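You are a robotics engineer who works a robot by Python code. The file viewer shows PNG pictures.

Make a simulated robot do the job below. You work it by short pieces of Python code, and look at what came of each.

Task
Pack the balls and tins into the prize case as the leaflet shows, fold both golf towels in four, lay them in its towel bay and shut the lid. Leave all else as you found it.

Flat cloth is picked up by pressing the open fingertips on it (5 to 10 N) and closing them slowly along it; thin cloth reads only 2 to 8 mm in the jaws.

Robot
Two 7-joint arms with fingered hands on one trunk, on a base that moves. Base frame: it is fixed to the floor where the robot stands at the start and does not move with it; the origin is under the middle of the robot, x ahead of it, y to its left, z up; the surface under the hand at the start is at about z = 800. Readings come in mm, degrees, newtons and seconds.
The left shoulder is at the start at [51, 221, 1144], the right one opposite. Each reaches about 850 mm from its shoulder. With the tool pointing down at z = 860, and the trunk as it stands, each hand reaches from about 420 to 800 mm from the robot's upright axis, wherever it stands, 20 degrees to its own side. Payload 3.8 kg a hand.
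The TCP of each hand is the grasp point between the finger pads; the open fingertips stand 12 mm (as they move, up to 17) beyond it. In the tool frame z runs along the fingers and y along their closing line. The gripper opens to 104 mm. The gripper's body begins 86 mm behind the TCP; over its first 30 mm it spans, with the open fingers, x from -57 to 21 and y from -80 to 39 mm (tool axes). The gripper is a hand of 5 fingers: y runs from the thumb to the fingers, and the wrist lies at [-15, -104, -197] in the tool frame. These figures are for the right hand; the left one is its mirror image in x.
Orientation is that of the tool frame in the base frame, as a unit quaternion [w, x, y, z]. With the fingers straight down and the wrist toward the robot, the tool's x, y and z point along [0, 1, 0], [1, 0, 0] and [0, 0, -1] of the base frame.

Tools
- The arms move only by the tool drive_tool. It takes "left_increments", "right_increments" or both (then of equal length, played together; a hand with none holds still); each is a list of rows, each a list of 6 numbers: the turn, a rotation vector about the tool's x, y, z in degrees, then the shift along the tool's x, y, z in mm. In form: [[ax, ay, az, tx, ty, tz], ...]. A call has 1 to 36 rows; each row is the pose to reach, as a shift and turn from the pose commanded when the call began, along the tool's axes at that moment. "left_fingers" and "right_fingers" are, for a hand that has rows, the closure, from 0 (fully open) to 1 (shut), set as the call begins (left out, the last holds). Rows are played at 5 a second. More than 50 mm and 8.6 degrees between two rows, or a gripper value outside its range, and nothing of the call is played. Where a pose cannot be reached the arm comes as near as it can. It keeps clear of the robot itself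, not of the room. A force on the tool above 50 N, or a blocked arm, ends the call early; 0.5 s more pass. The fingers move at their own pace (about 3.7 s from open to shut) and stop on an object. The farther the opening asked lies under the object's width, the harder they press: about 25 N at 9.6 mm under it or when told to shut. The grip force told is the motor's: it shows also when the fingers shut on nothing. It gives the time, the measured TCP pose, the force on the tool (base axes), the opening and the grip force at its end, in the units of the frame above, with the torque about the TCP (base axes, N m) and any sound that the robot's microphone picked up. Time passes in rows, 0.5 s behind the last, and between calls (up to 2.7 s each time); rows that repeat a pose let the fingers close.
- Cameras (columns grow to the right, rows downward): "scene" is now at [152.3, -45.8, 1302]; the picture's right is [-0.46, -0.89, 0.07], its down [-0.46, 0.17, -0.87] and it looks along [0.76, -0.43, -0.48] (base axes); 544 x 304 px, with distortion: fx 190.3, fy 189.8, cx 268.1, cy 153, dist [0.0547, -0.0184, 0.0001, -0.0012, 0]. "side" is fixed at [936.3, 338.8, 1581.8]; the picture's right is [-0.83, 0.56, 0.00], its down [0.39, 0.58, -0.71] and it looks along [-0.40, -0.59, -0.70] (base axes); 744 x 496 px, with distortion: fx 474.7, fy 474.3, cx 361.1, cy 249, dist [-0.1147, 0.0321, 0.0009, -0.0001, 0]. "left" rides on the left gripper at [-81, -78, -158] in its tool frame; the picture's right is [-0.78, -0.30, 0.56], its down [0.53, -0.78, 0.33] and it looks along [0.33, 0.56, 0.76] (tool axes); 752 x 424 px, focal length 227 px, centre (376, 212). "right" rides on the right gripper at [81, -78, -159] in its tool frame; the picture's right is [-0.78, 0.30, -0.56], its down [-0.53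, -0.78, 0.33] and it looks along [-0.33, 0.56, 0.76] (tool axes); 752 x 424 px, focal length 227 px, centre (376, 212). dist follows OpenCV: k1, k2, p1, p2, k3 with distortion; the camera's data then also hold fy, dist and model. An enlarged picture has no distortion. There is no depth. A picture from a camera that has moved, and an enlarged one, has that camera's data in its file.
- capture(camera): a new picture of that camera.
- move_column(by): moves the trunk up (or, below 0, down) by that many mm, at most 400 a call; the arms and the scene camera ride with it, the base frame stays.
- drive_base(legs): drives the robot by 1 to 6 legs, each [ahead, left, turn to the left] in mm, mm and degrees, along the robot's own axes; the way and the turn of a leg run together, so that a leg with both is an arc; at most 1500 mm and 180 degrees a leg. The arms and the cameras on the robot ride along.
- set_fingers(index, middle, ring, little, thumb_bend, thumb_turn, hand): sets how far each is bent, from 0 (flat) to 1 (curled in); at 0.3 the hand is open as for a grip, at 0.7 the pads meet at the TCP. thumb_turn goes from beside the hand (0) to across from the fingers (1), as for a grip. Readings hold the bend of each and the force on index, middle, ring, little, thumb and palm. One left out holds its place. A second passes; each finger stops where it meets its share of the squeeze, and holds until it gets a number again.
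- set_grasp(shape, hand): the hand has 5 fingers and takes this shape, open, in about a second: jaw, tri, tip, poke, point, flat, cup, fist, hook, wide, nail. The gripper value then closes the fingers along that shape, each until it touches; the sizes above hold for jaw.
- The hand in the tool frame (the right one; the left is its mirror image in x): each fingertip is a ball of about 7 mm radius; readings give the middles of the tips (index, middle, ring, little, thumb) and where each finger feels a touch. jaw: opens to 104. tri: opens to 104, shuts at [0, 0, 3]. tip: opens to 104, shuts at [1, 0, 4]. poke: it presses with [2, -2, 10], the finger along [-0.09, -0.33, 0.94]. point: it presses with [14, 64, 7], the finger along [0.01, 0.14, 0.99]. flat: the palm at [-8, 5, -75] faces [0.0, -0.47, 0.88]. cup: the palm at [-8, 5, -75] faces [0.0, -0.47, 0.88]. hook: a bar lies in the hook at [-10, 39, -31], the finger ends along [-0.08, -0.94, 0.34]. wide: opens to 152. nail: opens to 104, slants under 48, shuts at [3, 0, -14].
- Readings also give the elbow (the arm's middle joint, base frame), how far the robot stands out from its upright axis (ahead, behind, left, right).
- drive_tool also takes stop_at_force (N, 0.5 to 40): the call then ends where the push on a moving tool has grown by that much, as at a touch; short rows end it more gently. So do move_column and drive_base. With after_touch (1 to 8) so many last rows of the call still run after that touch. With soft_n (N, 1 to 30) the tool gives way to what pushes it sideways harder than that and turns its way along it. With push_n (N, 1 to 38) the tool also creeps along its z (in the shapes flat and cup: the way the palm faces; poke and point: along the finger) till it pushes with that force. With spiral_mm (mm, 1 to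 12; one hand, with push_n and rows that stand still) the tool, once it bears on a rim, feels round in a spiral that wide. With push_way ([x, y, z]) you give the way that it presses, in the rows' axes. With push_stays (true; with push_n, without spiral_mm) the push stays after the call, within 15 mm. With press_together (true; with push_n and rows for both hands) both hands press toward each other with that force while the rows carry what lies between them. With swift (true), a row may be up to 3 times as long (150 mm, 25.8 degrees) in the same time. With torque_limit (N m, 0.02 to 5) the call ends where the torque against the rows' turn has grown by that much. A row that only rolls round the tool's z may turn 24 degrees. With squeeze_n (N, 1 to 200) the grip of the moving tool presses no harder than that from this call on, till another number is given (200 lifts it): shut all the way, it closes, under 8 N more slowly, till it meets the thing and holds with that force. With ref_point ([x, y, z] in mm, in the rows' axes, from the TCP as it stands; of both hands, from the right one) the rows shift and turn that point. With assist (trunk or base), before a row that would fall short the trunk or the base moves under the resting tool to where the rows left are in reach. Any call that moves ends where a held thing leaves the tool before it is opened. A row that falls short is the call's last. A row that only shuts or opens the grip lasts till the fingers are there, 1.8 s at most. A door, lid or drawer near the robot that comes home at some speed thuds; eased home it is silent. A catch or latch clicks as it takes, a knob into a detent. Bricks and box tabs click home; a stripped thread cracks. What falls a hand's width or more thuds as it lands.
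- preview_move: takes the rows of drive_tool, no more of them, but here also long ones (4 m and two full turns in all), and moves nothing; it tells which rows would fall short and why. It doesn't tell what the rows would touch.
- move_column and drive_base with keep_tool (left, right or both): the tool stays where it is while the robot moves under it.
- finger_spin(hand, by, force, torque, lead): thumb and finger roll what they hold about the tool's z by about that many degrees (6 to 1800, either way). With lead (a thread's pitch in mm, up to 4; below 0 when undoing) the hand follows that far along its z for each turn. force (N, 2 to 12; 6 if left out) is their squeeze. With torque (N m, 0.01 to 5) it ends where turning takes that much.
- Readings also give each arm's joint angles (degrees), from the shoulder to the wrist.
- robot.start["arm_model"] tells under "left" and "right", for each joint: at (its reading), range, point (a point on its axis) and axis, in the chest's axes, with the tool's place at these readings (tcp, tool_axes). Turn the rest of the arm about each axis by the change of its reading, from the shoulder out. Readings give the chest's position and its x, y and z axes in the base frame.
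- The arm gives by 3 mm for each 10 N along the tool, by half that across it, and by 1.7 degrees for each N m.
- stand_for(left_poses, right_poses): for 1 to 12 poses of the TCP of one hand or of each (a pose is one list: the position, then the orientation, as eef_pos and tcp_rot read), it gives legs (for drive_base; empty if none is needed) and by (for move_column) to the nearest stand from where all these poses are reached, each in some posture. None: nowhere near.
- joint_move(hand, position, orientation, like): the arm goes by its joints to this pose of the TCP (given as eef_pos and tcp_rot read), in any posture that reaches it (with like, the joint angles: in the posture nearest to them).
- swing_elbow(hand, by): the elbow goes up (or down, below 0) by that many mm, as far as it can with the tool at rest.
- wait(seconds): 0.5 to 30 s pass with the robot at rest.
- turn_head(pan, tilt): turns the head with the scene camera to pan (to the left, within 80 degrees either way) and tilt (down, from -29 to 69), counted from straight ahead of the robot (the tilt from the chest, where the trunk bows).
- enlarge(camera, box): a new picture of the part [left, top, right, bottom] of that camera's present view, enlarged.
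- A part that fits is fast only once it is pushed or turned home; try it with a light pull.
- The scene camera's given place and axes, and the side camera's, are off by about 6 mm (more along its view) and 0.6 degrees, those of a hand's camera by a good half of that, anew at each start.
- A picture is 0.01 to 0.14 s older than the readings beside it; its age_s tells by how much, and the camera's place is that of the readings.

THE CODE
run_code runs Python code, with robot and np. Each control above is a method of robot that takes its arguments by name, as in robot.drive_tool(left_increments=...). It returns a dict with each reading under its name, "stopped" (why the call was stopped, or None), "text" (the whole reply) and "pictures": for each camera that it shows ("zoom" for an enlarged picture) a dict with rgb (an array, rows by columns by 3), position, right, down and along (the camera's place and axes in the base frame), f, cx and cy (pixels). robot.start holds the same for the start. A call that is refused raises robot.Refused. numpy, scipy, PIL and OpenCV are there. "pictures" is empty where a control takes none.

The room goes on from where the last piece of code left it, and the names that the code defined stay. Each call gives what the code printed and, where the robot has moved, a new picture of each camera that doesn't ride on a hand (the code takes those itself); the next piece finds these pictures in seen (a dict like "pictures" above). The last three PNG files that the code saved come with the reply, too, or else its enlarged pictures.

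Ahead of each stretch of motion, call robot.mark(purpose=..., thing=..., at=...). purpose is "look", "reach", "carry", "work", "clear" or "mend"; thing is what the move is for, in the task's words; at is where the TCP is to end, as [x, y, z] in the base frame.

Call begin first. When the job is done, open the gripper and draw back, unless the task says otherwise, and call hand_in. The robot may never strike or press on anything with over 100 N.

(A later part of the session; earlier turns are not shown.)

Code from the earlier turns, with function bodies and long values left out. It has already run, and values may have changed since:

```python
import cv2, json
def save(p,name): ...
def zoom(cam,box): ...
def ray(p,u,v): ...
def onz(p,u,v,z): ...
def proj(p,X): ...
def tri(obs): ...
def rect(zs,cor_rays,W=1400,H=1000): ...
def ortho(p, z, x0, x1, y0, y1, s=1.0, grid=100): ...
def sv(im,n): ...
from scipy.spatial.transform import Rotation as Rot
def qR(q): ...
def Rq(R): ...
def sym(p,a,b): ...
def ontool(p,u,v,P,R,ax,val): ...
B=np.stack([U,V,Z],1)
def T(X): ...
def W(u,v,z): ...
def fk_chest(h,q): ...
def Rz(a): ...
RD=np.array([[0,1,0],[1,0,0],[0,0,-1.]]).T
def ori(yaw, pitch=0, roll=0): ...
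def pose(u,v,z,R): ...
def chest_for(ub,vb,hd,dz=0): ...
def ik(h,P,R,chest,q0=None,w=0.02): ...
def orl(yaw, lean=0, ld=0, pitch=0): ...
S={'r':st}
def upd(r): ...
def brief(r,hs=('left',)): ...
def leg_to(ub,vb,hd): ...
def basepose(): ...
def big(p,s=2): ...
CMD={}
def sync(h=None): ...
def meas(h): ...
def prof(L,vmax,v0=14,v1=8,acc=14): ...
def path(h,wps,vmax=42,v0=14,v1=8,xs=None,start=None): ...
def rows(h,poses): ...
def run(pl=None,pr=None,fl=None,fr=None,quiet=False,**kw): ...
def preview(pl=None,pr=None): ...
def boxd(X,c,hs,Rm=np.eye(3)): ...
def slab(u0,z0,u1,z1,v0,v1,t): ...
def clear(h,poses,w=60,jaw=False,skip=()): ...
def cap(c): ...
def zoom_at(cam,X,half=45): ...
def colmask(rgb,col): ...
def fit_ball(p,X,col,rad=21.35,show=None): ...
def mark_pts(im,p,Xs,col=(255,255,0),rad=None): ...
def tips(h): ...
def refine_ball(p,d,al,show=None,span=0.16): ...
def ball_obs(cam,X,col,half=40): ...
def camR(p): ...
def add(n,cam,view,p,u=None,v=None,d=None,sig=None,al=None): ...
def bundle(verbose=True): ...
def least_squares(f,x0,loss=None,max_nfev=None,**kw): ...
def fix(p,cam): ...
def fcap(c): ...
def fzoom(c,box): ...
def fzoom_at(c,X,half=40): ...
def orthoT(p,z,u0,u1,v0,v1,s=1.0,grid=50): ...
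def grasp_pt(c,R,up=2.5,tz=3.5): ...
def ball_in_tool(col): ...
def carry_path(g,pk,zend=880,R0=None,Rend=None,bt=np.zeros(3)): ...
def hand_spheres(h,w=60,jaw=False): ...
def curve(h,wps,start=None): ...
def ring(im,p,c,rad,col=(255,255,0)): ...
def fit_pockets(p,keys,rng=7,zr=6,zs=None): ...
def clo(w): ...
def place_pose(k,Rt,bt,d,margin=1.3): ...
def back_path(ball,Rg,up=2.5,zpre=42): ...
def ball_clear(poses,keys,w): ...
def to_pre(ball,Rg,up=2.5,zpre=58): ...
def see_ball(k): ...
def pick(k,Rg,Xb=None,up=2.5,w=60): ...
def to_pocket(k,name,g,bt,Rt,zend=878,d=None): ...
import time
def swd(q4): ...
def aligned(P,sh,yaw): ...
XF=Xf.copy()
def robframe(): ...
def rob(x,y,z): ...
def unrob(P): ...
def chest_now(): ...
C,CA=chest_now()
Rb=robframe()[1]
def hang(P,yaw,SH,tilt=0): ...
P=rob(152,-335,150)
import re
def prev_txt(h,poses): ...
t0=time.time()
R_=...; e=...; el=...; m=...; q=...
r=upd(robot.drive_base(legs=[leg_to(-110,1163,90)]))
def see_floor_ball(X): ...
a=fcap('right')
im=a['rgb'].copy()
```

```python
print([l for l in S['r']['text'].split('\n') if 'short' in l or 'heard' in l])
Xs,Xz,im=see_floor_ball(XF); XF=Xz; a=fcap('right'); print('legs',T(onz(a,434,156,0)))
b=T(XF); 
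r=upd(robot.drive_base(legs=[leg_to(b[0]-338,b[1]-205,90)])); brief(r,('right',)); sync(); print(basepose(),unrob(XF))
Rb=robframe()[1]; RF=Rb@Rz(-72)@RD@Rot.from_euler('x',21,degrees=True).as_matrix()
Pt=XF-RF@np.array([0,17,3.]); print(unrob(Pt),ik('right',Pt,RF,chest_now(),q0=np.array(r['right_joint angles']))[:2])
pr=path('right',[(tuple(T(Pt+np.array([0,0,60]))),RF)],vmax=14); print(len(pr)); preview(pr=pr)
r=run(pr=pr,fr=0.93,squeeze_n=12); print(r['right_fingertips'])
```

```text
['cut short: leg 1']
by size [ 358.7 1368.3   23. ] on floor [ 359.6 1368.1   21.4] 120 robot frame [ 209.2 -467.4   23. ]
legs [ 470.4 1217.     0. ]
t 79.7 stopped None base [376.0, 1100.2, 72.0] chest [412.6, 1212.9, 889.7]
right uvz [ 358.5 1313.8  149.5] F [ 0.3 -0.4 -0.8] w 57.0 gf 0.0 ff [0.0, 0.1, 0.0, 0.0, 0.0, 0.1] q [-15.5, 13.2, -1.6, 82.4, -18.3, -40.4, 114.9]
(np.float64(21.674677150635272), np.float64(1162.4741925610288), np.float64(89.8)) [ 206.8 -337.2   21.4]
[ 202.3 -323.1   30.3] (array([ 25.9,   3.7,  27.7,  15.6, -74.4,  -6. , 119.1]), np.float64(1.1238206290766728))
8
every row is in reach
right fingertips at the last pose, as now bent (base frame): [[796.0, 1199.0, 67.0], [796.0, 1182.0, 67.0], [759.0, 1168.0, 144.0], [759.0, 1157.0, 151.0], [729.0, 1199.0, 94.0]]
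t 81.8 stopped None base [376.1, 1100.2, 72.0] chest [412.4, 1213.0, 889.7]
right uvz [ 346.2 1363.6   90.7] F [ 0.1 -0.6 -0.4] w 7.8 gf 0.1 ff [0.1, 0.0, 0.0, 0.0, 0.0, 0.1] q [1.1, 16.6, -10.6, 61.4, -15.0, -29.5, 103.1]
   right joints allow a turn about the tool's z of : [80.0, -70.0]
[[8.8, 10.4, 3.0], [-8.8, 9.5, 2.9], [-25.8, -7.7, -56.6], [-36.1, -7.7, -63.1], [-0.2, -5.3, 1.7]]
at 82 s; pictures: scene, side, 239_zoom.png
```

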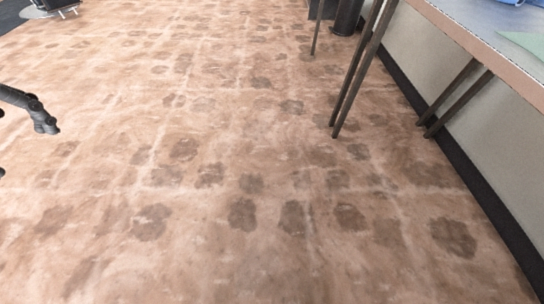

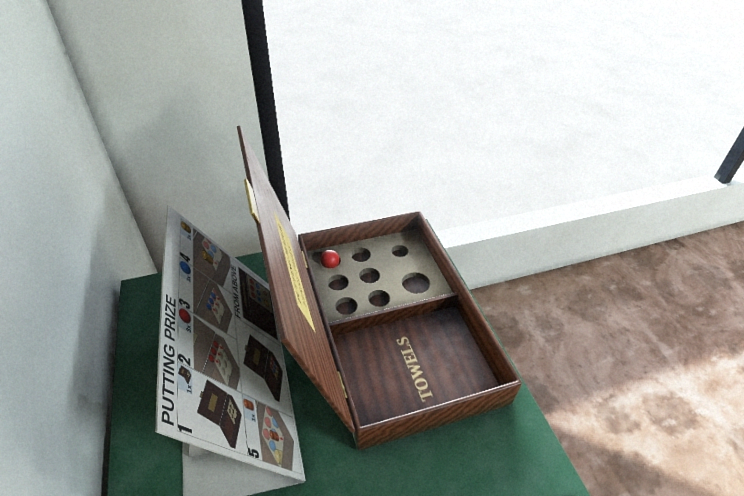

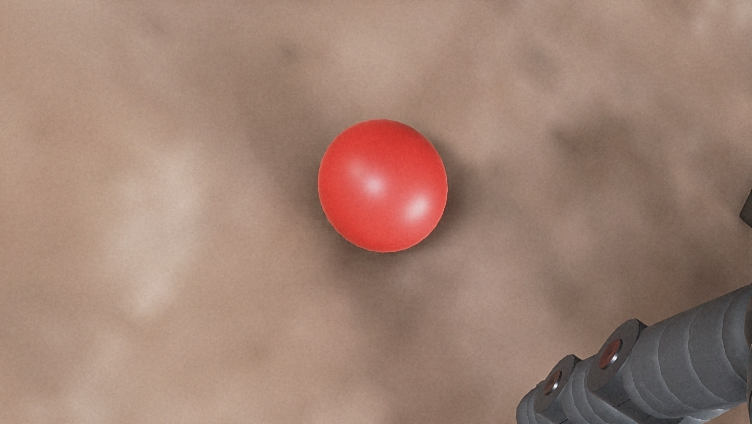

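```python
r=upd(robot.set_fingers(index=0.32,middle=0.32,hand='right')); print(r['right_fingertips'],r['right_bend'])
Xs,Xz,im=see_floor_ball(XF)
z=fzoom('right',[290,160,490,280]); im=z['rgb'].copy(); mark_pts(im,z,tips('right')[[0,1,4]],rad=7); mark_pts(im,z,[Xs],rad=21.4); sv(big({'rgb':im},1.5),'a.png')
P,R=meas('right'); print('ball in tool',R.T@(Xs-P)); print(robot.capture(camera='right')['text'])
```

```text
[[4.5, 37.1, 6.8], [-10.6, 32.4, 7.6], [-25.2, -7.2, -55.8], [-36.2, -8.0, -61.4], [0.1, -11.7, 2.8]] [0.45, 0.49, 0.95, 0.96, 0.67, 1.0]
by size [ 357.8 1368.1   24.2] on floor [ 358.4 1367.3   21.4] 120 robot frame [ 206.7 -335.4   24.2]
ball in tool [ 0.4 35.5 57.8]
taken
at 83 s; pictures: scene, side, a.png
```

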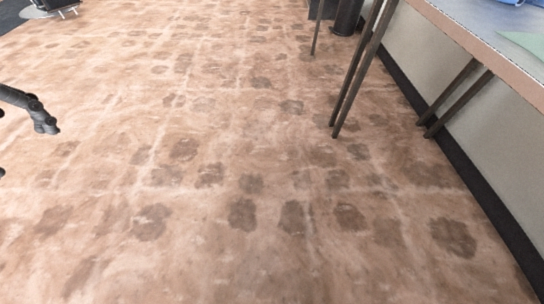

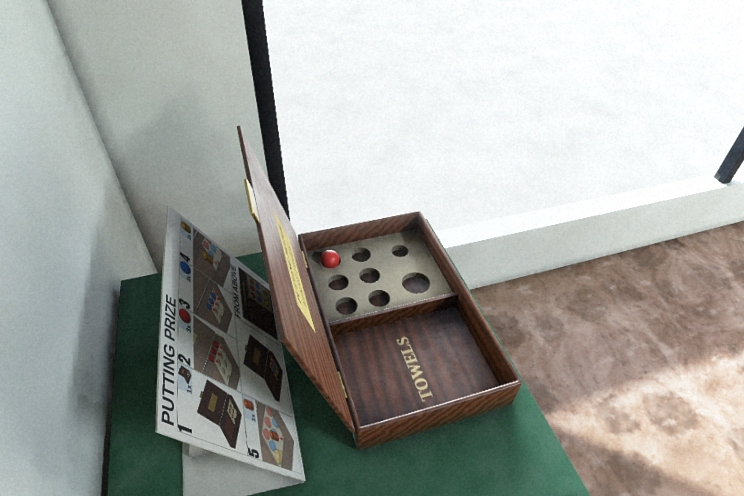

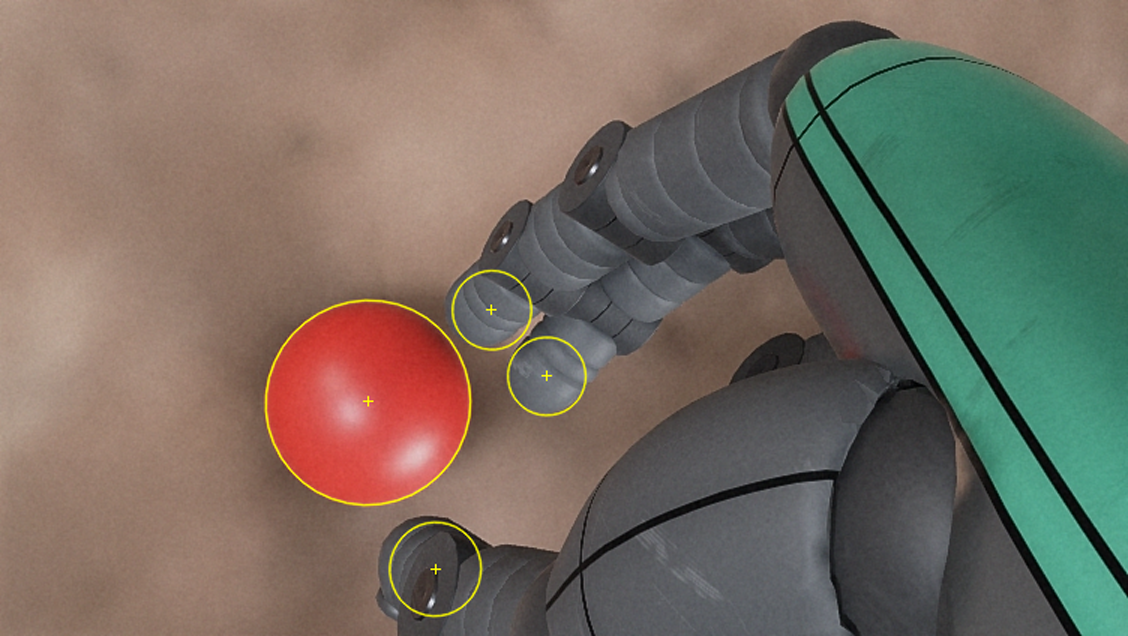

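```python
r=upd(robot.set_fingers(index=0.34,middle=0.34,hand='right')); print(r['right_fingertips'],r['right_bend'])
XF=Xs+R@np.array([-0.8,0.3,-0.6])
Pt=XF-RF@np.array([-2.3,19.2,3.8]); print(unrob(Pt))
pr=path('right',[(tuple(T(Pt+np.array([0,0,30]))),RF),(tuple(T(Pt)),RF)],vmax=14,v0=8,v1=3); preview(pr=pr)
assert min(r['right_fingertips'][0][1],r['right_fingertips'][1][1])>50
r=run(pr=pr,stop_at_force=4); print(r['right_fingertips'])
Xs,Xz,im=see_floor_ball(XF); P,R=meas('right'); print('ball in tool',R.T@(Xs-P))
z=fzoom('right',[290,160,490,280]); im=z['rgb'].copy(); mark_pts(im,z,tips('right')[[0,1,4]],rad=7); mark_pts(im,z,[Xs],rad=21.4); sv(big({'rgb':im},1.5),'a.png')
```

```text
[[6.4, 54.4, 3.9], [-10.9, 52.6, 4.0], [-25.2, -7.2, -55.8], [-36.2, -8.0, -61.4], [0.1, -11.7, 2.8]] [0.34, 0.35, 0.95, 0.96, 0.68, 1.0]
[ 203.2 -319.6   35. ]
every row is in reach
right fingertips at the last pose, as now bent (base frame): [[792.0, 1201.0, 12.0], [790.0, 1184.0, 13.0], [756.0, 1170.0, 89.0], [758.0, 1159.0, 96.0], [731.0, 1195.0, 37.0]]
t 87.0 stopped None base [376.1, 1100.2, 72.0] chest [412.4, 1213.1, 889.7]
right uvz [ 341.7 1364.7   35.3] F [ 0.3 -0.7 -0.5] w 50.8 gf 0.2 ff [0.1, 0.1, 0.1, 0.0, 0.0, 0.1] q [19.7, 8.6, -4.8, 25.6, -38.4, -13.2, 116.4]
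   right joints allow a turn about the tool's z of : [30.0, 0.0]
[[6.4, 54.4, 3.9], [-11.1, 54.0, 3.3], [-25.2, -7.2, -55.8], [-36.2, -8.0, -61.4], [0.1, -11.7, 2.8]]
by size [ 356.3 1367.    25. ] on floor [ 357.3 1365.7   21.4] 93 robot frame [ 205.7 -333.8   25. ]
ball in tool [-2.2 17.3  4.3]
at 87 s; pictures: scene, side, a.png
```

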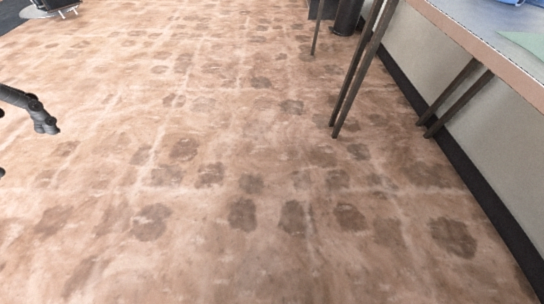

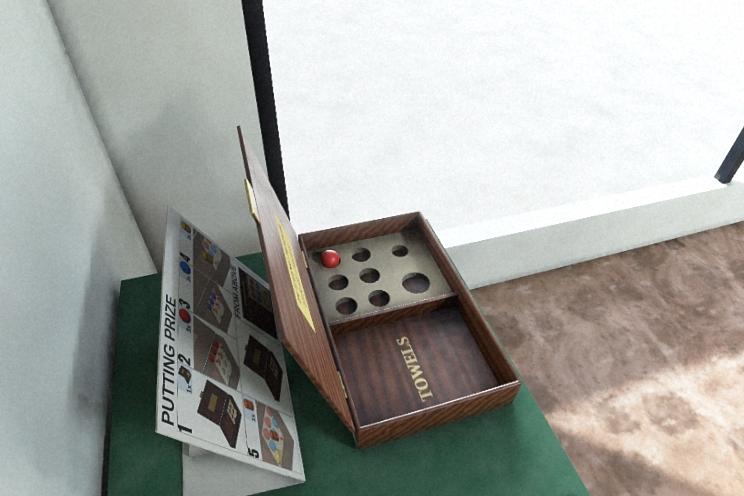

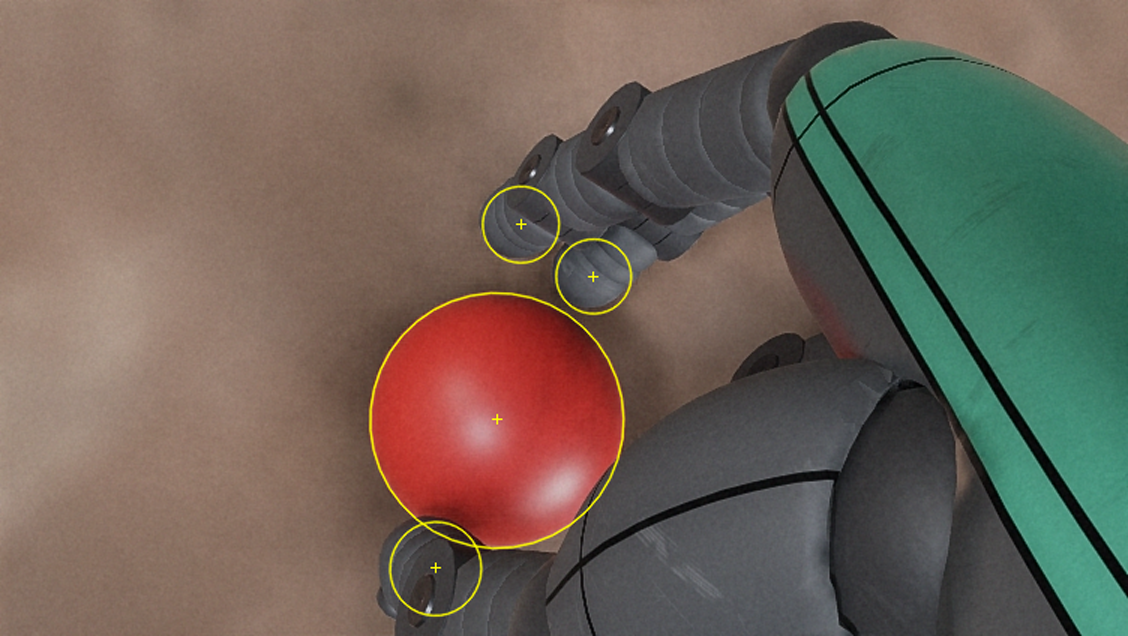

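```python
r=upd(robot.set_fingers(index=0.47,middle=0.47,hand='right')); brief(r,('right',)); print(r['right_fingertips'],r['right_bend'])
def held(h='right',col='r',y=17):
    P,R=meas(h); X=P+R@np.array([0,y,4.]); z=fzoom_at(h,X,50); im=z['rgb'].copy()
    _,d,n=fit_ball(z,X,col); d,al,n=refine_ball(z,d,np.arcsin(21.4/np.linalg.norm(X-z['position'])),im)
    Xb=z['position']+d*21.45/np.sin(al); mark_pts(im,z,tips(h)[[0,1,4]],rad=7); sv(im,'a.png'); b=R.T@(Xb-P); print('in tool',b,n); return b
held()
```

```text
t 88.2 stopped None base [376.1, 1100.2, 72.0] chest [412.4, 1213.0, 889.7]
right uvz [ 341.9 1364.5   35.2] F [ 0.1 -0.7 -0.7] w 51.5 gf 2.6 ff [0.0, 2.6, 0.0, 0.1, 2.4, 0.0] q [19.8, 8.6, -4.7, 25.4, -38.8, -13.2, 116.7]
   left_mean force : [-0.08, 0.05, 0.28]
   right_mean force : [-0.01, -0.7, -0.64]
   right_touch : [None, [-9.3, 32.4, 5.8], None, None, [-0.8, -8.3, 5.1]]
[[6.7, 52.3, 5.1], [-10.9, 37.0, 3.9], [-25.2, -7.2, -55.8], [-36.2, -8.0, -61.4], [-0.1, -15.1, 3.7]] [0.35, 0.47, 0.95, 0.96, 0.67, 1.0]
in tool [-2. 11.  7.] 81
at 88 s; pictures: scene, side, a.png
```

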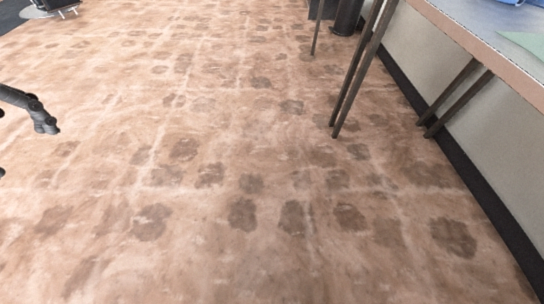

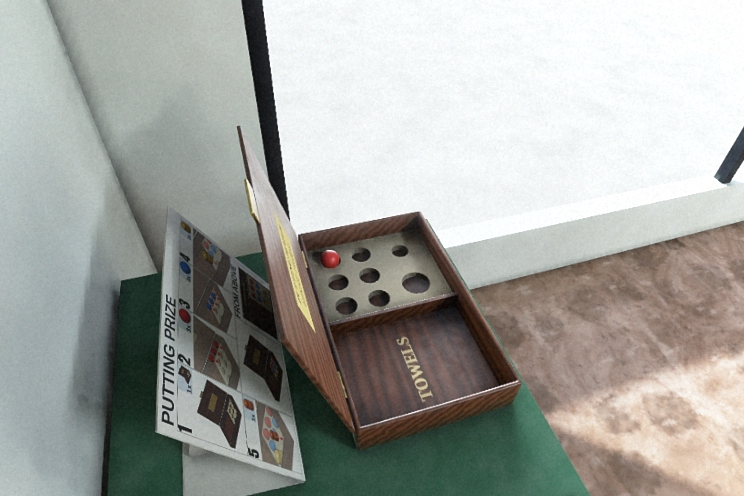

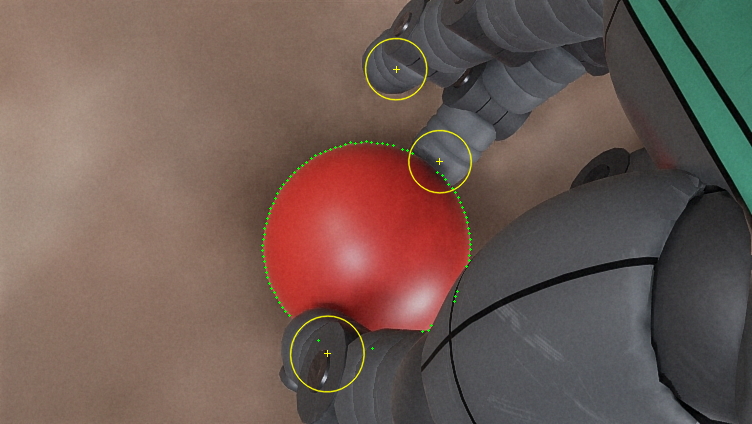

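```python
r=upd(robot.set_fingers(index=0.47,hand='right')); brief(r,('right',)); print(r['right_fingertips'],r['right_bend'])
b=held(y=11)
```

```text
t 89.1 stopped None base [376.1, 1100.2, 72.0] chest [412.4, 1213.0, 889.7]
right uvz [ 341.9 1364.6   35.2] F [ 0.2 -0.7 -0.7] w 51.8 gf 1.7 ff [0.0, 1.8, 0.1, 0.0, 1.6, 0.0] q [19.8, 8.6, -4.7, 25.4, -38.8, -13.2, 116.7]
   left_mean force : [-0.07, 0.04, 0.28]
   right_mean force : [0.02, -0.7, -0.69]
   right_touch : [None, [-9.1, 31.3, 4.6], None, None, [-0.5, -9.0, 4.7]]
[[6.7, 52.3, 5.1], [-9.7, 38.6, 3.9], [-25.2, -7.2, -55.8], [-36.2, -8.0, -61.4], [-0.1, -15.1, 3.7]] [0.35, 0.47, 0.95, 0.96, 0.67, 1.0]
in tool [-1.5 10.3  5.8] 85
at 89 s; pictures: scene, side, a.png
```

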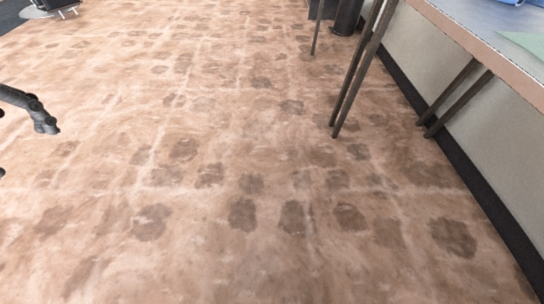

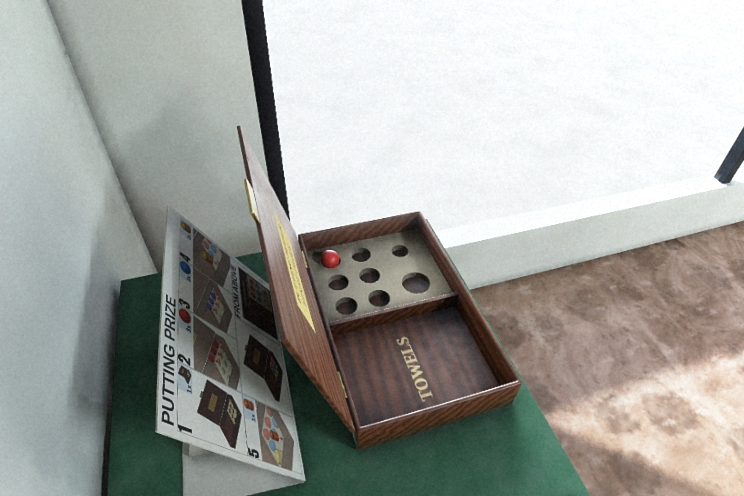

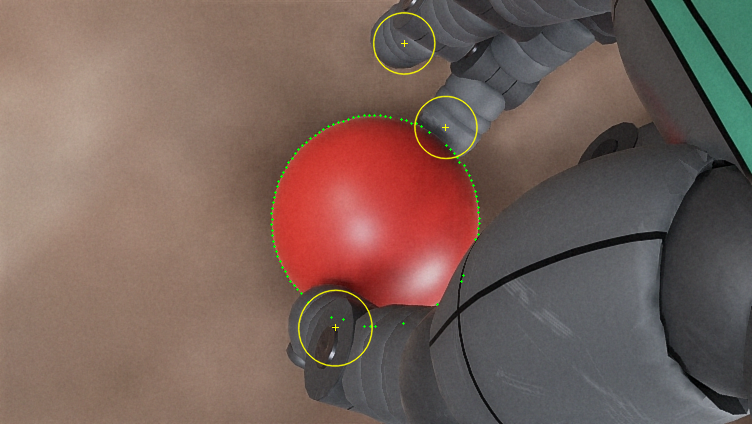

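```python
P,R=CMD['right']; Xb=P+R@np.array([-1.5,10.3,5.8])
R2=R@Rot.from_euler('x',-5,degrees=True).as_matrix(); P2=Xb-R2@np.array([-1.5,10.3,5.8])+np.array([0,0,-1.0])
pr=path('right',[(tuple(T(P2)),R2)],vmax=8,v0=8,v1=8); print(len(pr)); t=prev_txt('right',pr); print(t)
if 'every row' in t:
    r=run(pr=pr); print(r['right_fingertips'],r['right_bend'])
    r=upd(robot.set_fingers(index=0.48,middle=0.48,hand='right')); brief(r,('right',)); print(r['right_fingertips'],r['right_bend'])
    b=held(y=10)
```

```text
4
every row is in reach
right fingertips at the last pose, as now bent (base frame): [[791.0, 1202.0, 15.0], [778.0, 1185.0, 19.0], [751.0, 1170.0, 89.0], [752.0, 1159.0, 96.0], [727.0, 1195.0, 34.0]]
t 90.5 stopped None base [376.1, 1100.2, 72.0] chest [412.4, 1213.1, 889.6]
right uvz [ 342.3 1364.8   33.6] F [ 0.2 -0.6 -0.3] w 51.8 gf 2.1 ff [0.0, 1.8, 0.1, 0.0, 1.8, 0.0] q [21.8, 5.6, 0.1, 20.7, -70.6, -15.4, 142.5]
   right_touch : [None, [-8.7, 31.8, 4.5], None, None, [-1.3, -9.0, 4.9]]
   right joints allow a turn about the tool's z of : [20.0, 0.0]
[[6.7, 52.3, 5.1], [-10.0, 38.1, 3.8], [-25.2, -7.2, -55.8], [-36.2, -8.0, -61.4], [-0.1, -15.1, 3.7]] [0.35, 0.47, 0.95, 0.96, 0.67, 1.0]
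t 91.4 stopped None base [376.1, 1100.2, 72.0] chest [412.4, 1213.0, 889.6]
right uvz [ 341.9 1364.3   33.5] F [ 0.7 -0.7  0.3] w 49.0 gf 3.0 ff [0.1, 3.3, 0.0, 0.0, 3.2, 0.1] q [21.8, 5.6, 0.0, 20.6, -70.7, -15.5, 142.6]
   left_mean force : [-0.04, 0.02, 0.25]
   right_mean force : [0.18, -0.67, -0.01]
   right_touch : [None, [-10.1, 31.0, 6.0], None, None, [0.3, -10.3, 5.9]]
[[7.2, 47.4, 5.7], [-11.2, 35.3, 4.9], [-25.2, -7.2, -55.8], [-36.2, -8.0, -61.4], [1.1, -16.2, 4.0]] [0.38, 0.48, 0.95, 0.96, 0.67, 1.0]
in tool [-1.6  9.1  6.5] 75
at 91 s; pictures: scene, side, a.png
```

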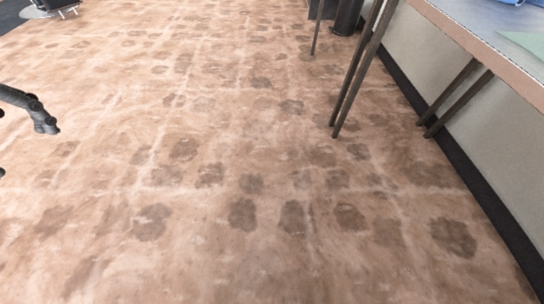

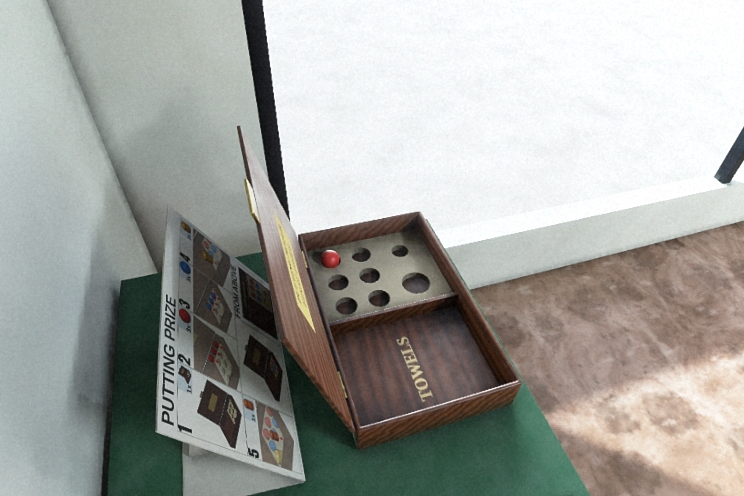

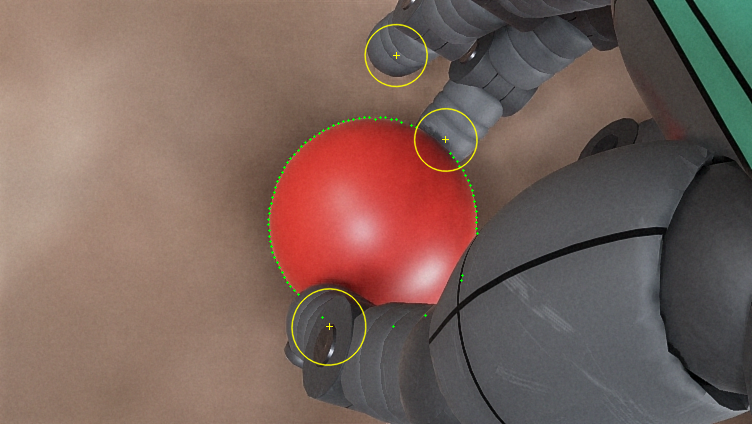

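```python
r=upd(robot.wait(seconds=2)); brief(r,('right',)); print(r['right_fingertips'],r['right_bend'])
b=held(y=9)
```

```text
t 93.4 stopped None base [376.1, 1100.2, 72.0] chest [412.3, 1213.0, 889.6]
right uvz [ 341.5 1364.3   33.3] F [ 0.6 -0.9  0.2] w 48.0 gf 3.1 ff [0.0, 3.3, 0.0, 0.0, 3.0, 0.0] q [21.8, 5.6, 0.0, 20.5, -70.7, -15.5, 142.6]
   left_mean force : [0.01, 0.0, 0.26]
   right_mean force : [0.37, -1.0, 0.22]
   right_touch : [None, [-9.2, 31.2, 6.7], None, None, [0.2, -10.1, 3.9]]
[[5.7, 46.9, 4.5], [-10.4, 35.9, 4.4], [-25.2, -7.2, -55.8], [-36.2, -8.0, -61.4], [-0.4, -16.1, 4.1]] [0.39, 0.48, 0.95, 0.96, 0.67, 1.0]
in tool [-1.3  9.7  7. ] 81
at 93 s; pictures: scene, side, a.png
```

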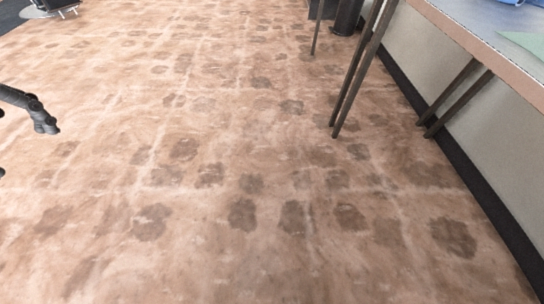

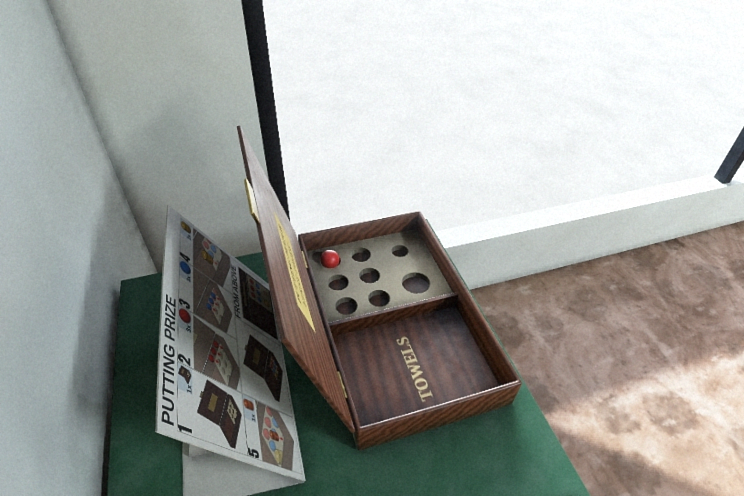

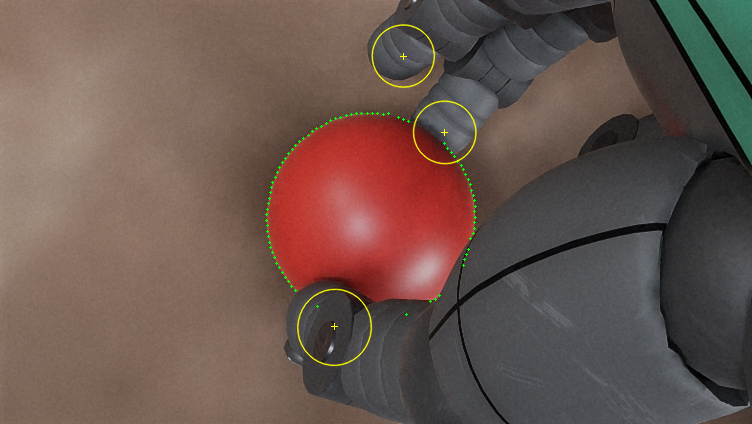

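```python
r=upd(robot.set_fingers(index=0.56,hand='right')); brief(r,('right',)); print(r['right_fingertips'],r['right_bend'])
b=held(y=9)
```

```text
t 94.3 stopped None base [376.1, 1100.2, 72.0] chest [412.4, 1213.0, 889.6]
right uvz [ 341.3 1364.3   33.2] F [ 0.2 -0.8 -0.3] w 35.6 gf 3.5 ff [2.7, 1.7, 0.1, 0.0, 3.5, 0.0] q [21.9, 5.6, 0.0, 20.5, -70.7, -15.5, 142.7]
   left_mean force : [0.02, -0.01, 0.23]
   right_mean force : [0.09, -0.85, -0.04]
   right_touch : [[4.5, 28.7, 6.4], [-9.7, 29.6, 5.1], None, None, [-0.9, -11.7, 4.0]]
[[7.0, 34.2, 6.9], [-10.6, 35.8, 4.5], [-25.2, -7.2, -55.8], [-36.2, -8.0, -61.4], [-0.4, -16.1, 4.1]] [0.48, 0.48, 0.95, 0.96, 0.66, 1.0]
in tool [-2.3  8.7  6.2] 72
at 94 s; pictures: scene, side, a.png
```

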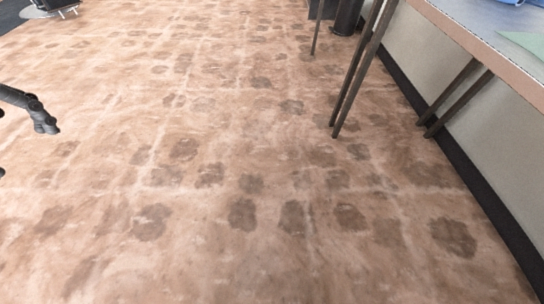

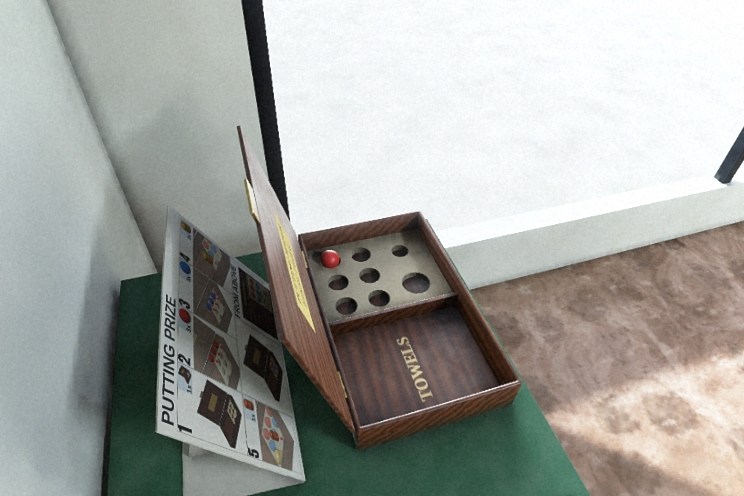

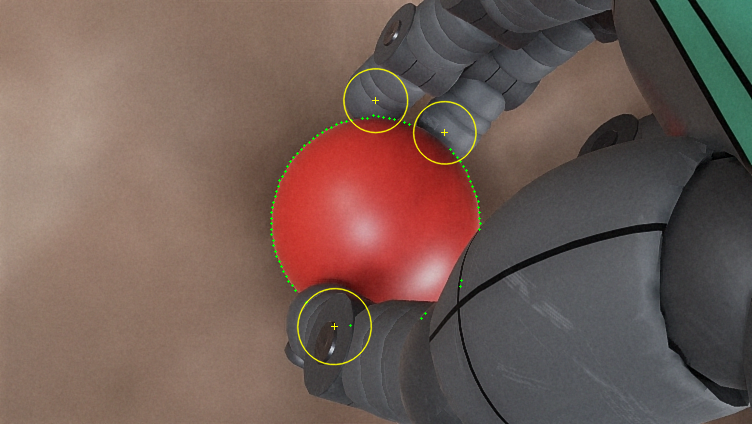

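```python
r=upd(robot.set_fingers(middle=0.505,hand='right')); print(r['right_finger forces'],r['right_fingertips'])
P,R=CMD['right']; pr=path('right',[(tuple(T(P+np.array([0,0,25]))),R)],vmax=6,v0=3,v1=3)
r=run(pr=pr); print(r['right_fingertips']); b=held(y=8)
```

```text
[1.5, 3.0, 0.1, 0.1, 4.3, 0.1] [[6.4, 31.2, 5.4], [-11.9, 33.0, 3.9], [-25.2, -7.2, -55.8], [-36.2, -8.0, -61.4], [-0.2, -18.1, 4.8]]
t 96.5 stopped None base [376.1, 1100.2, 72.0] chest [412.3, 1212.9, 889.7]
right uvz [ 341.5 1364.6   58.4] F [ 0.5 -0.3 -1.1] w 35.6 gf 4.4 ff [1.5, 3.1, 0.1, 0.1, 4.5, 0.0] q [9.1, 3.1, 7.3, 44.9, -43.2, -20.4, 107.2]
   right_touch : [[4.6, 27.3, 7.0], [-11.1, 28.9, 5.8], None, None, [-1.3, -13.5, 5.8]]
   right joints allow a turn about the tool's z of : [20.0, -10.0]
[[6.4, 31.2, 5.4], [-11.9, 33.0, 3.9], [-25.2, -7.2, -55.8], [-36.2, -8.0, -61.4], [-0.2, -18.1, 4.8]]
in tool [-3.2  6.4  7.1] 71
at 97 s; pictures: scene, side, a.png
```

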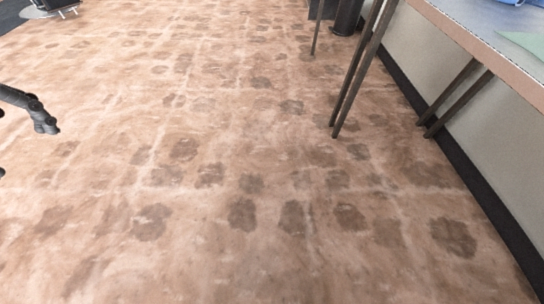

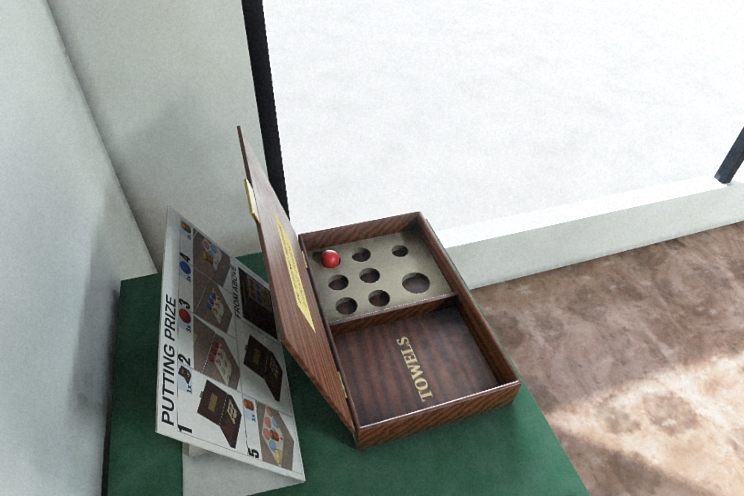

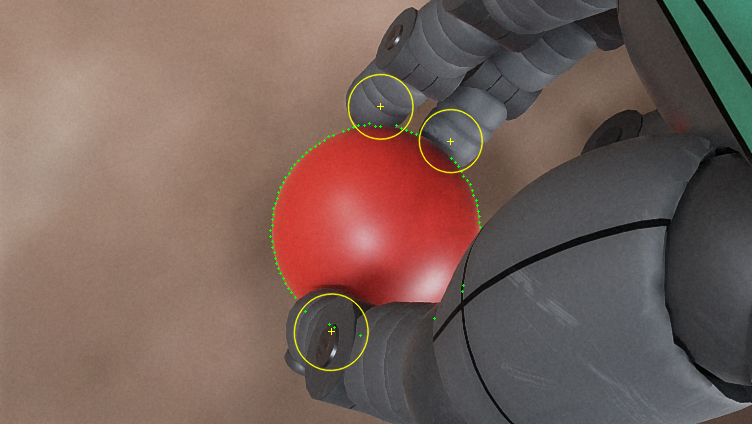

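```python
P,R=CMD['right']; pr=path('right',[(tuple(T(P+np.array([0,0,90]))),R)],vmax=14,v0=5,v1=5); t=prev_txt('right',pr); print(t); assert 'every row' in t
r=run(pr=pr); b=held(y=6)
assert b[2]<9
r=upd(robot.drive_base(legs=[leg_to(-330,1050,90)])); brief(r,('right',)); sync(); b=held(y=6); print(basepose(),r['stands out'])
```

```text
every row is in reach
right fingertips at the last pose, as now bent (base frame): [[771.0, 1201.0, 134.0], [773.0, 1183.0, 136.0], [751.0, 1170.0, 204.0], [752.0, 1159.0, 211.0], [724.0, 1195.0, 149.0]]
t 98.3 stopped None base [376.1, 1100.2, 72.0] chest [412.4, 1212.9, 889.6]
right uvz [ 341.6 1364.1  148.8] F [ 0.1 -0.8 -1. ] w 35.3 gf 4.6 ff [1.5, 3.0, 0.0, 0.0, 4.4, 0.1] q [-11.0, 13.4, -4.3, 82.4, -22.4, -39.4, 101.9]
   right_touch : [[4.0, 27.2, 6.9], [-10.7, 27.9, 5.9], None, None, [-1.1, -12.6, 5.7]]
   right joints allow a turn about the tool's z of : [50.0, -330.0]
in tool [-3.4  6.   7.4] 71
t 101.3 stopped None base [2.8, 1099.7, 72.5] chest [37.5, 1213.2, 889.7]
right uvz [ -15.2 1251.1  148.5] F [ 0.2 -0.8 -1.1] w 35.3 gf 4.3 ff [1.5, 2.9, 0.0, 0.1, 4.3, 0.0] q [-10.9, 13.5, -4.3, 82.3, -22.4, -39.3, 101.9]
   right_touch : [[4.4, 27.0, 7.2], [-11.5, 27.7, 5.8], None, None, [-0.6, -12.2, 6.0]]
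in tool [-3.5  6.5  7.4] 73
(np.float64(-333.5071645682493), np.float64(1047.9126400524267), np.float64(90.3)) [550.0, 390.0, 550.0, 390.0]
at 101 s; pictures: scene, side, a.png
```

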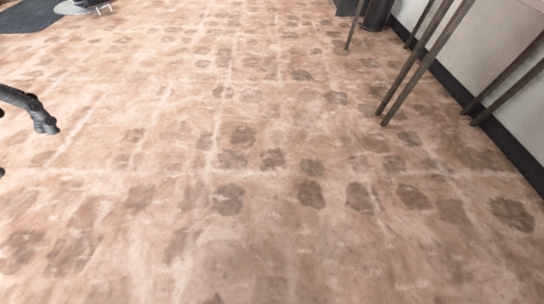

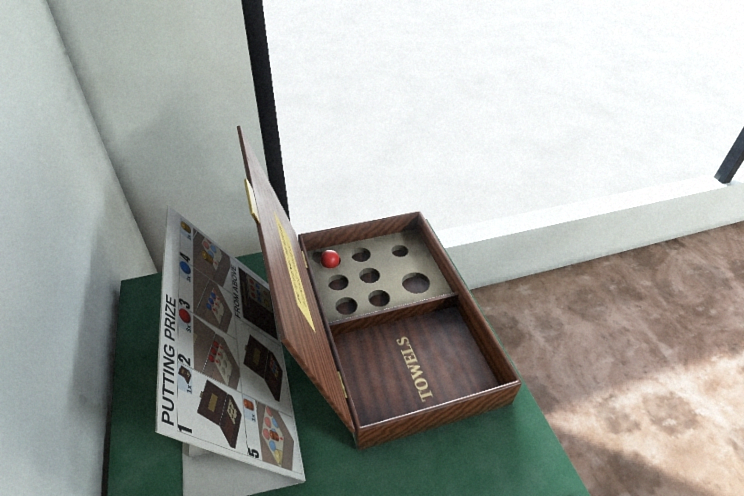

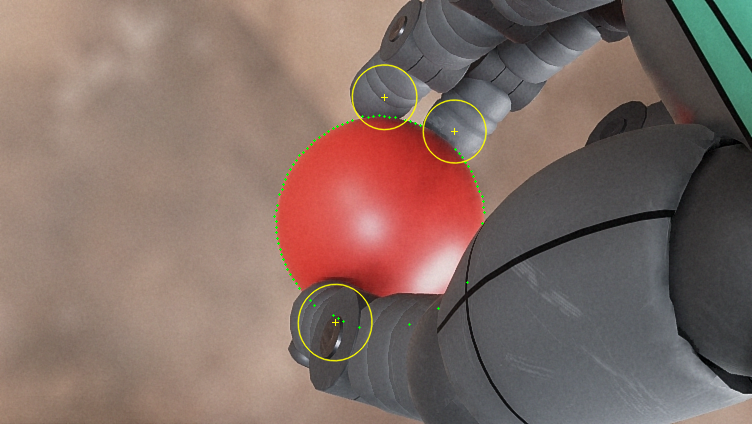

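```python
Rb=robframe()[1]
def rR(yaw,pitch): return Rb@Rz(yaw)@RD@Rot.from_euler('x',-pitch,degrees=True).as_matrix()
def rT(x,y,z): return tuple(T(rob(x,y,z)))
pr=path('right',[(rT(340,-370,270),rR(-45,0)),(rT(520,-360,500),rR(-10,20)),(rT(620,-310,760),rR(15,25))],vmax=27,v0=6,v1=8); print(len(pr))
q=np.array(S['r']['right_joint angles'])
for P,R in pr[2::4]+[pr[-1]]:
    q,e,m,el=ik('right',P,R,chest_now(),q0=q); print(q,round(e,1),round(m),unrob(B@el))
t=prev_txt('right',pr); print(t); assert 'every row' in t
robot.mark(purpose='mend',thing='red ball',at=list(pr[-1][0]))
r=run(pr=pr); b=held(y=6); print(unrob(r['right_elbow']))
assert b[2]<9.5
r=upd(robot.move_column(by=223)); brief(r,('left','right')); sync(); b=held(y=6); print(unrob(r['left_eef_pos']),unrob(r['right_eef_pos']),r['chest axes'])
```

```text
30
[-11.9  18.7  -5.1  90.6 -23.7 -42.5  97.7] 0.0 42 [ -14.2 -311.   645.7]
[-13.   24.1  -2.6 103.  -24.9 -44.7  85. ] 0.0 41 [ -11.4 -337.9  656.5]
[-13.4  27.9   1.5 114.4 -20.8 -43.4  71.2] 0.0 30 [  -6.2 -357.5  664.4]
[-11.   30.2   7.9 123.   -8.8 -40.9  52.1] 0.0 21 [   7.  -370.3  663.6]
[ -5.5  31.6  15.9 129.   12.  -40.9  27.4] 0.0 15 [  30.4 -380.   655.8]
[  2.7  46.2  21.  131.7  32.4 -48.   22.5] 0.0 12 [  84.7 -438.1  685.1]
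[  8.6  68.   25.8 129.3  53.  -46.6  24.9] 0.0 15 [ 139.7 -495.7  769.3]
[ 15.1  77.4  25.7 125.9  65.9 -45.4  21.7] 0.0 18 [ 163.9 -508.   813.4]
every row is in reach
right fingertips at the last pose, as now bent (base frame): [[480.0, 1630.0, 768.0], [498.0, 1629.0, 770.0], [509.0, 1567.0, 807.0], [520.0, 1563.0, 813.0], [484.0, 1584.0, 748.0]]
right resync, off by [  60.9 -284.3 -494.3]
t 103.1 stopped stopped in row 8 (right hand): the held thing left the tool; the commanded pose is now the measured one base [2.7, 1099.7, 72.5] chest [37.5, 1213.1, 890.2]
right uvz [  34.2 1385.3  265.7] F [ 0.3 -0.3 -0.4] w 24.5 gf 0.1 ff [0.1, 0.0, 0.0, 0.1, 0.1, 0.0] q [-13.0, 27.7, -4.3, 104.7, -24.6, -45.9, 86.5]
   right joints allow a turn about the tool's z of : [70.0, -320.0]
   heard : thud
   stopped in row 8 (right hand) : the held thing left the tool; the commanded pose is now the measured one
Traceback (most recent call last):
  File "code57", line 11, in <module>
    r=run(pr=pr); b=held(y=6); print(unrob(r['right_elbow']))
                    ~~~~^^^^^
  File "code50", line 5, in held
    _,d,n=fit_ball(z,X,col); d,al,n=refine_ball(z,d,np.arcsin(21.4/np.linalg.norm(X-z['position'])),im)
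          ~~~~~~~~^^^^^^^^^
  File "code17", line 20, in fit_ball
    i=rng.choice(len(D),3,replace=False)
ValueError: a must be a positive integer unless no samples are taken
at 103 s; pictures: scene, side, 296_zoom.png
```

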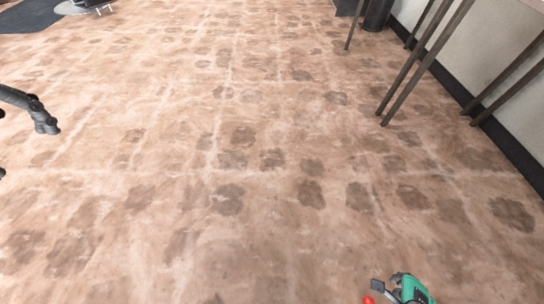

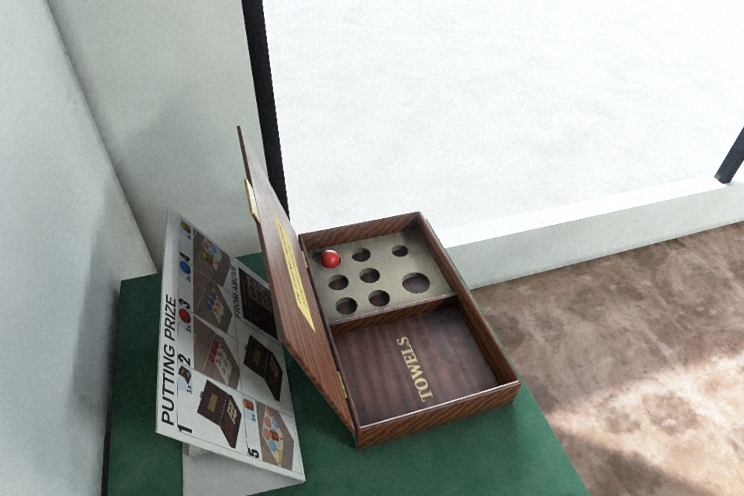

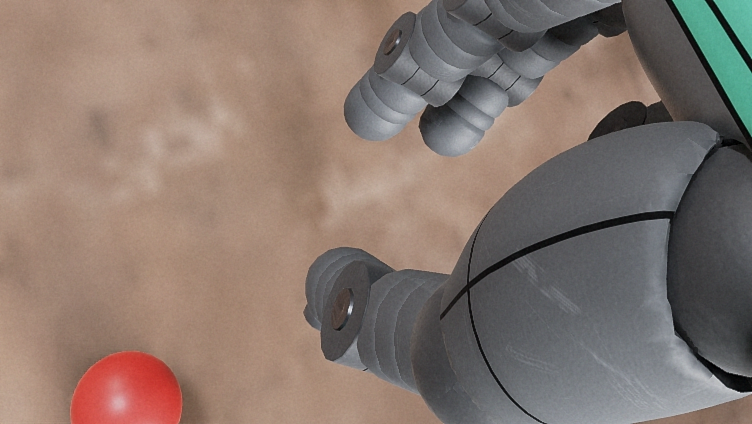

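```python
a=fcap('right'); s_=fcap('scene'); sv(big(s_),'a.png'); save(a,'b.png')
def find_red(p,zc=21.4):
    m=colmask(p['rgb'],'r').astype('u1'); n,l,st_,c=cv2.connectedComponentsWithStats(m)
    return [(int(st_[i,4]),T(onz(p,*c[i],zc))) for i in range(1,n) if st_[i,4]>8]
print(find_red(a),find_red(s_)); print(basepose())
```

```text
[(480, array([  58.2, 1353.4,   21.4]))] [(83, array([  50.9, 1365.4,   21.4]))]
(np.float64(-333.6023775075235), np.float64(1047.8820705219305), np.float64(90.3))
at 104 s; pictures: a.png, b.png
```

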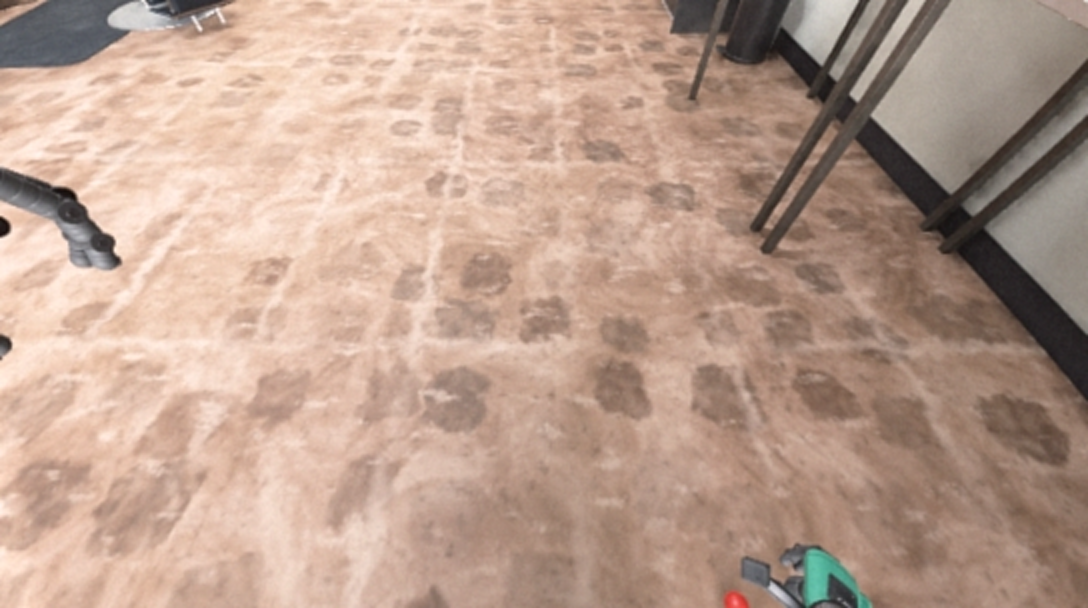

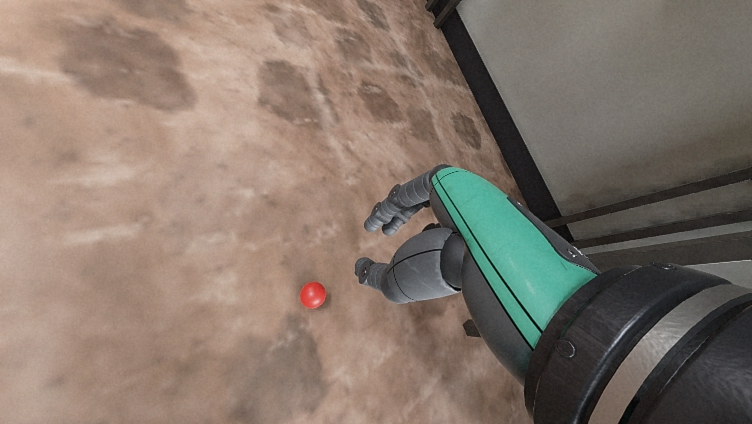

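```python
Xs,Xz,im=see_floor_ball(W(58,1353,21.4)); XF=Xz
C,CA=chest_now(); SH=C+CA@np.array([39.7,-221,0.2]); print(unrob(SH))
p_,R_,pp=fk_chest('right',S['r']['right_joint angles']); wt=R_.T@(pp[5]-p_); print('wrist in tool',wt)
Rb=robframe()[1]
def floorR(yaw,tilt,roll): return Rb@Rz(yaw)@RD@Rot.from_euler('x',tilt,degrees=True).as_matrix()@Rot.from_euler('y',roll,degrees=True).as_matrix()
cands=[]
for x in (190,210,230,250):
  for y in (-335,-325,-315,-305,-295):
    best=None
    for yaw in (-90,-75,-60,-45):
      for roll in (-8,-4,0,4,8):
        R_=floorR(yaw,15,roll); Pt=rob(x,y,24.9)-R_@np.array([-2.3,21,0]); dd=np.linalg.norm(Pt+R_@wt-SH)
        if best is None or dd<best[0]: best=(dd,x,y,yaw,roll)
    cands.append(best)
cands.sort()
for dd,x,y,yaw,roll in cands:
    if dd>623: break
    R_=floorR(yaw,15,roll); Pt=rob(x,y,24.9)-R_@np.array([-2.3,21,0]); up=Pt+np.array([0,0,110])
    t=prev_txt('right',path('right',[(tuple(T(up)),R_),(tuple(T(Pt)),R_)],vmax=45)).split('\n')[0]
    mm=re.search(r'row \d+: ([^;]*); short by ([\d.]+)',t)
    print(round(dd,1),x,y,yaw,roll,'OK' if 'every row' in t else (mm.group(1),mm.group(2)) if mm else t[:60])
```

```text
by size [  58.9 1352.    21.4] on floor [  58.9 1352.    21.4] 117 robot frame [ 302.1 -394.1   21.4]
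[ 152.4 -220.2  870.1]
wrist in tool [ -15.1 -104.5 -197.2]
622.0 190 -295 -60 -4 ("the arm would meet the robot's body", '20.0')
622.3 190 -305 -60 -4 ("the arm would meet the robot's body", '18.0')
622.4 210 -295 -45 -4 ("the arm would meet the robot's body", '32.0')
622.7 210 -305 -60 -4 ("the arm would meet the robot's body", '15.0')
622.7 190 -315 -75 -4 ("the arm would meet the robot's body", '24.0')
623.0 230 -295 -45 -4 ("the arm would meet the robot's body", '12.0')
at 104 s; pictures: scene, side, 301_zoom.png
```

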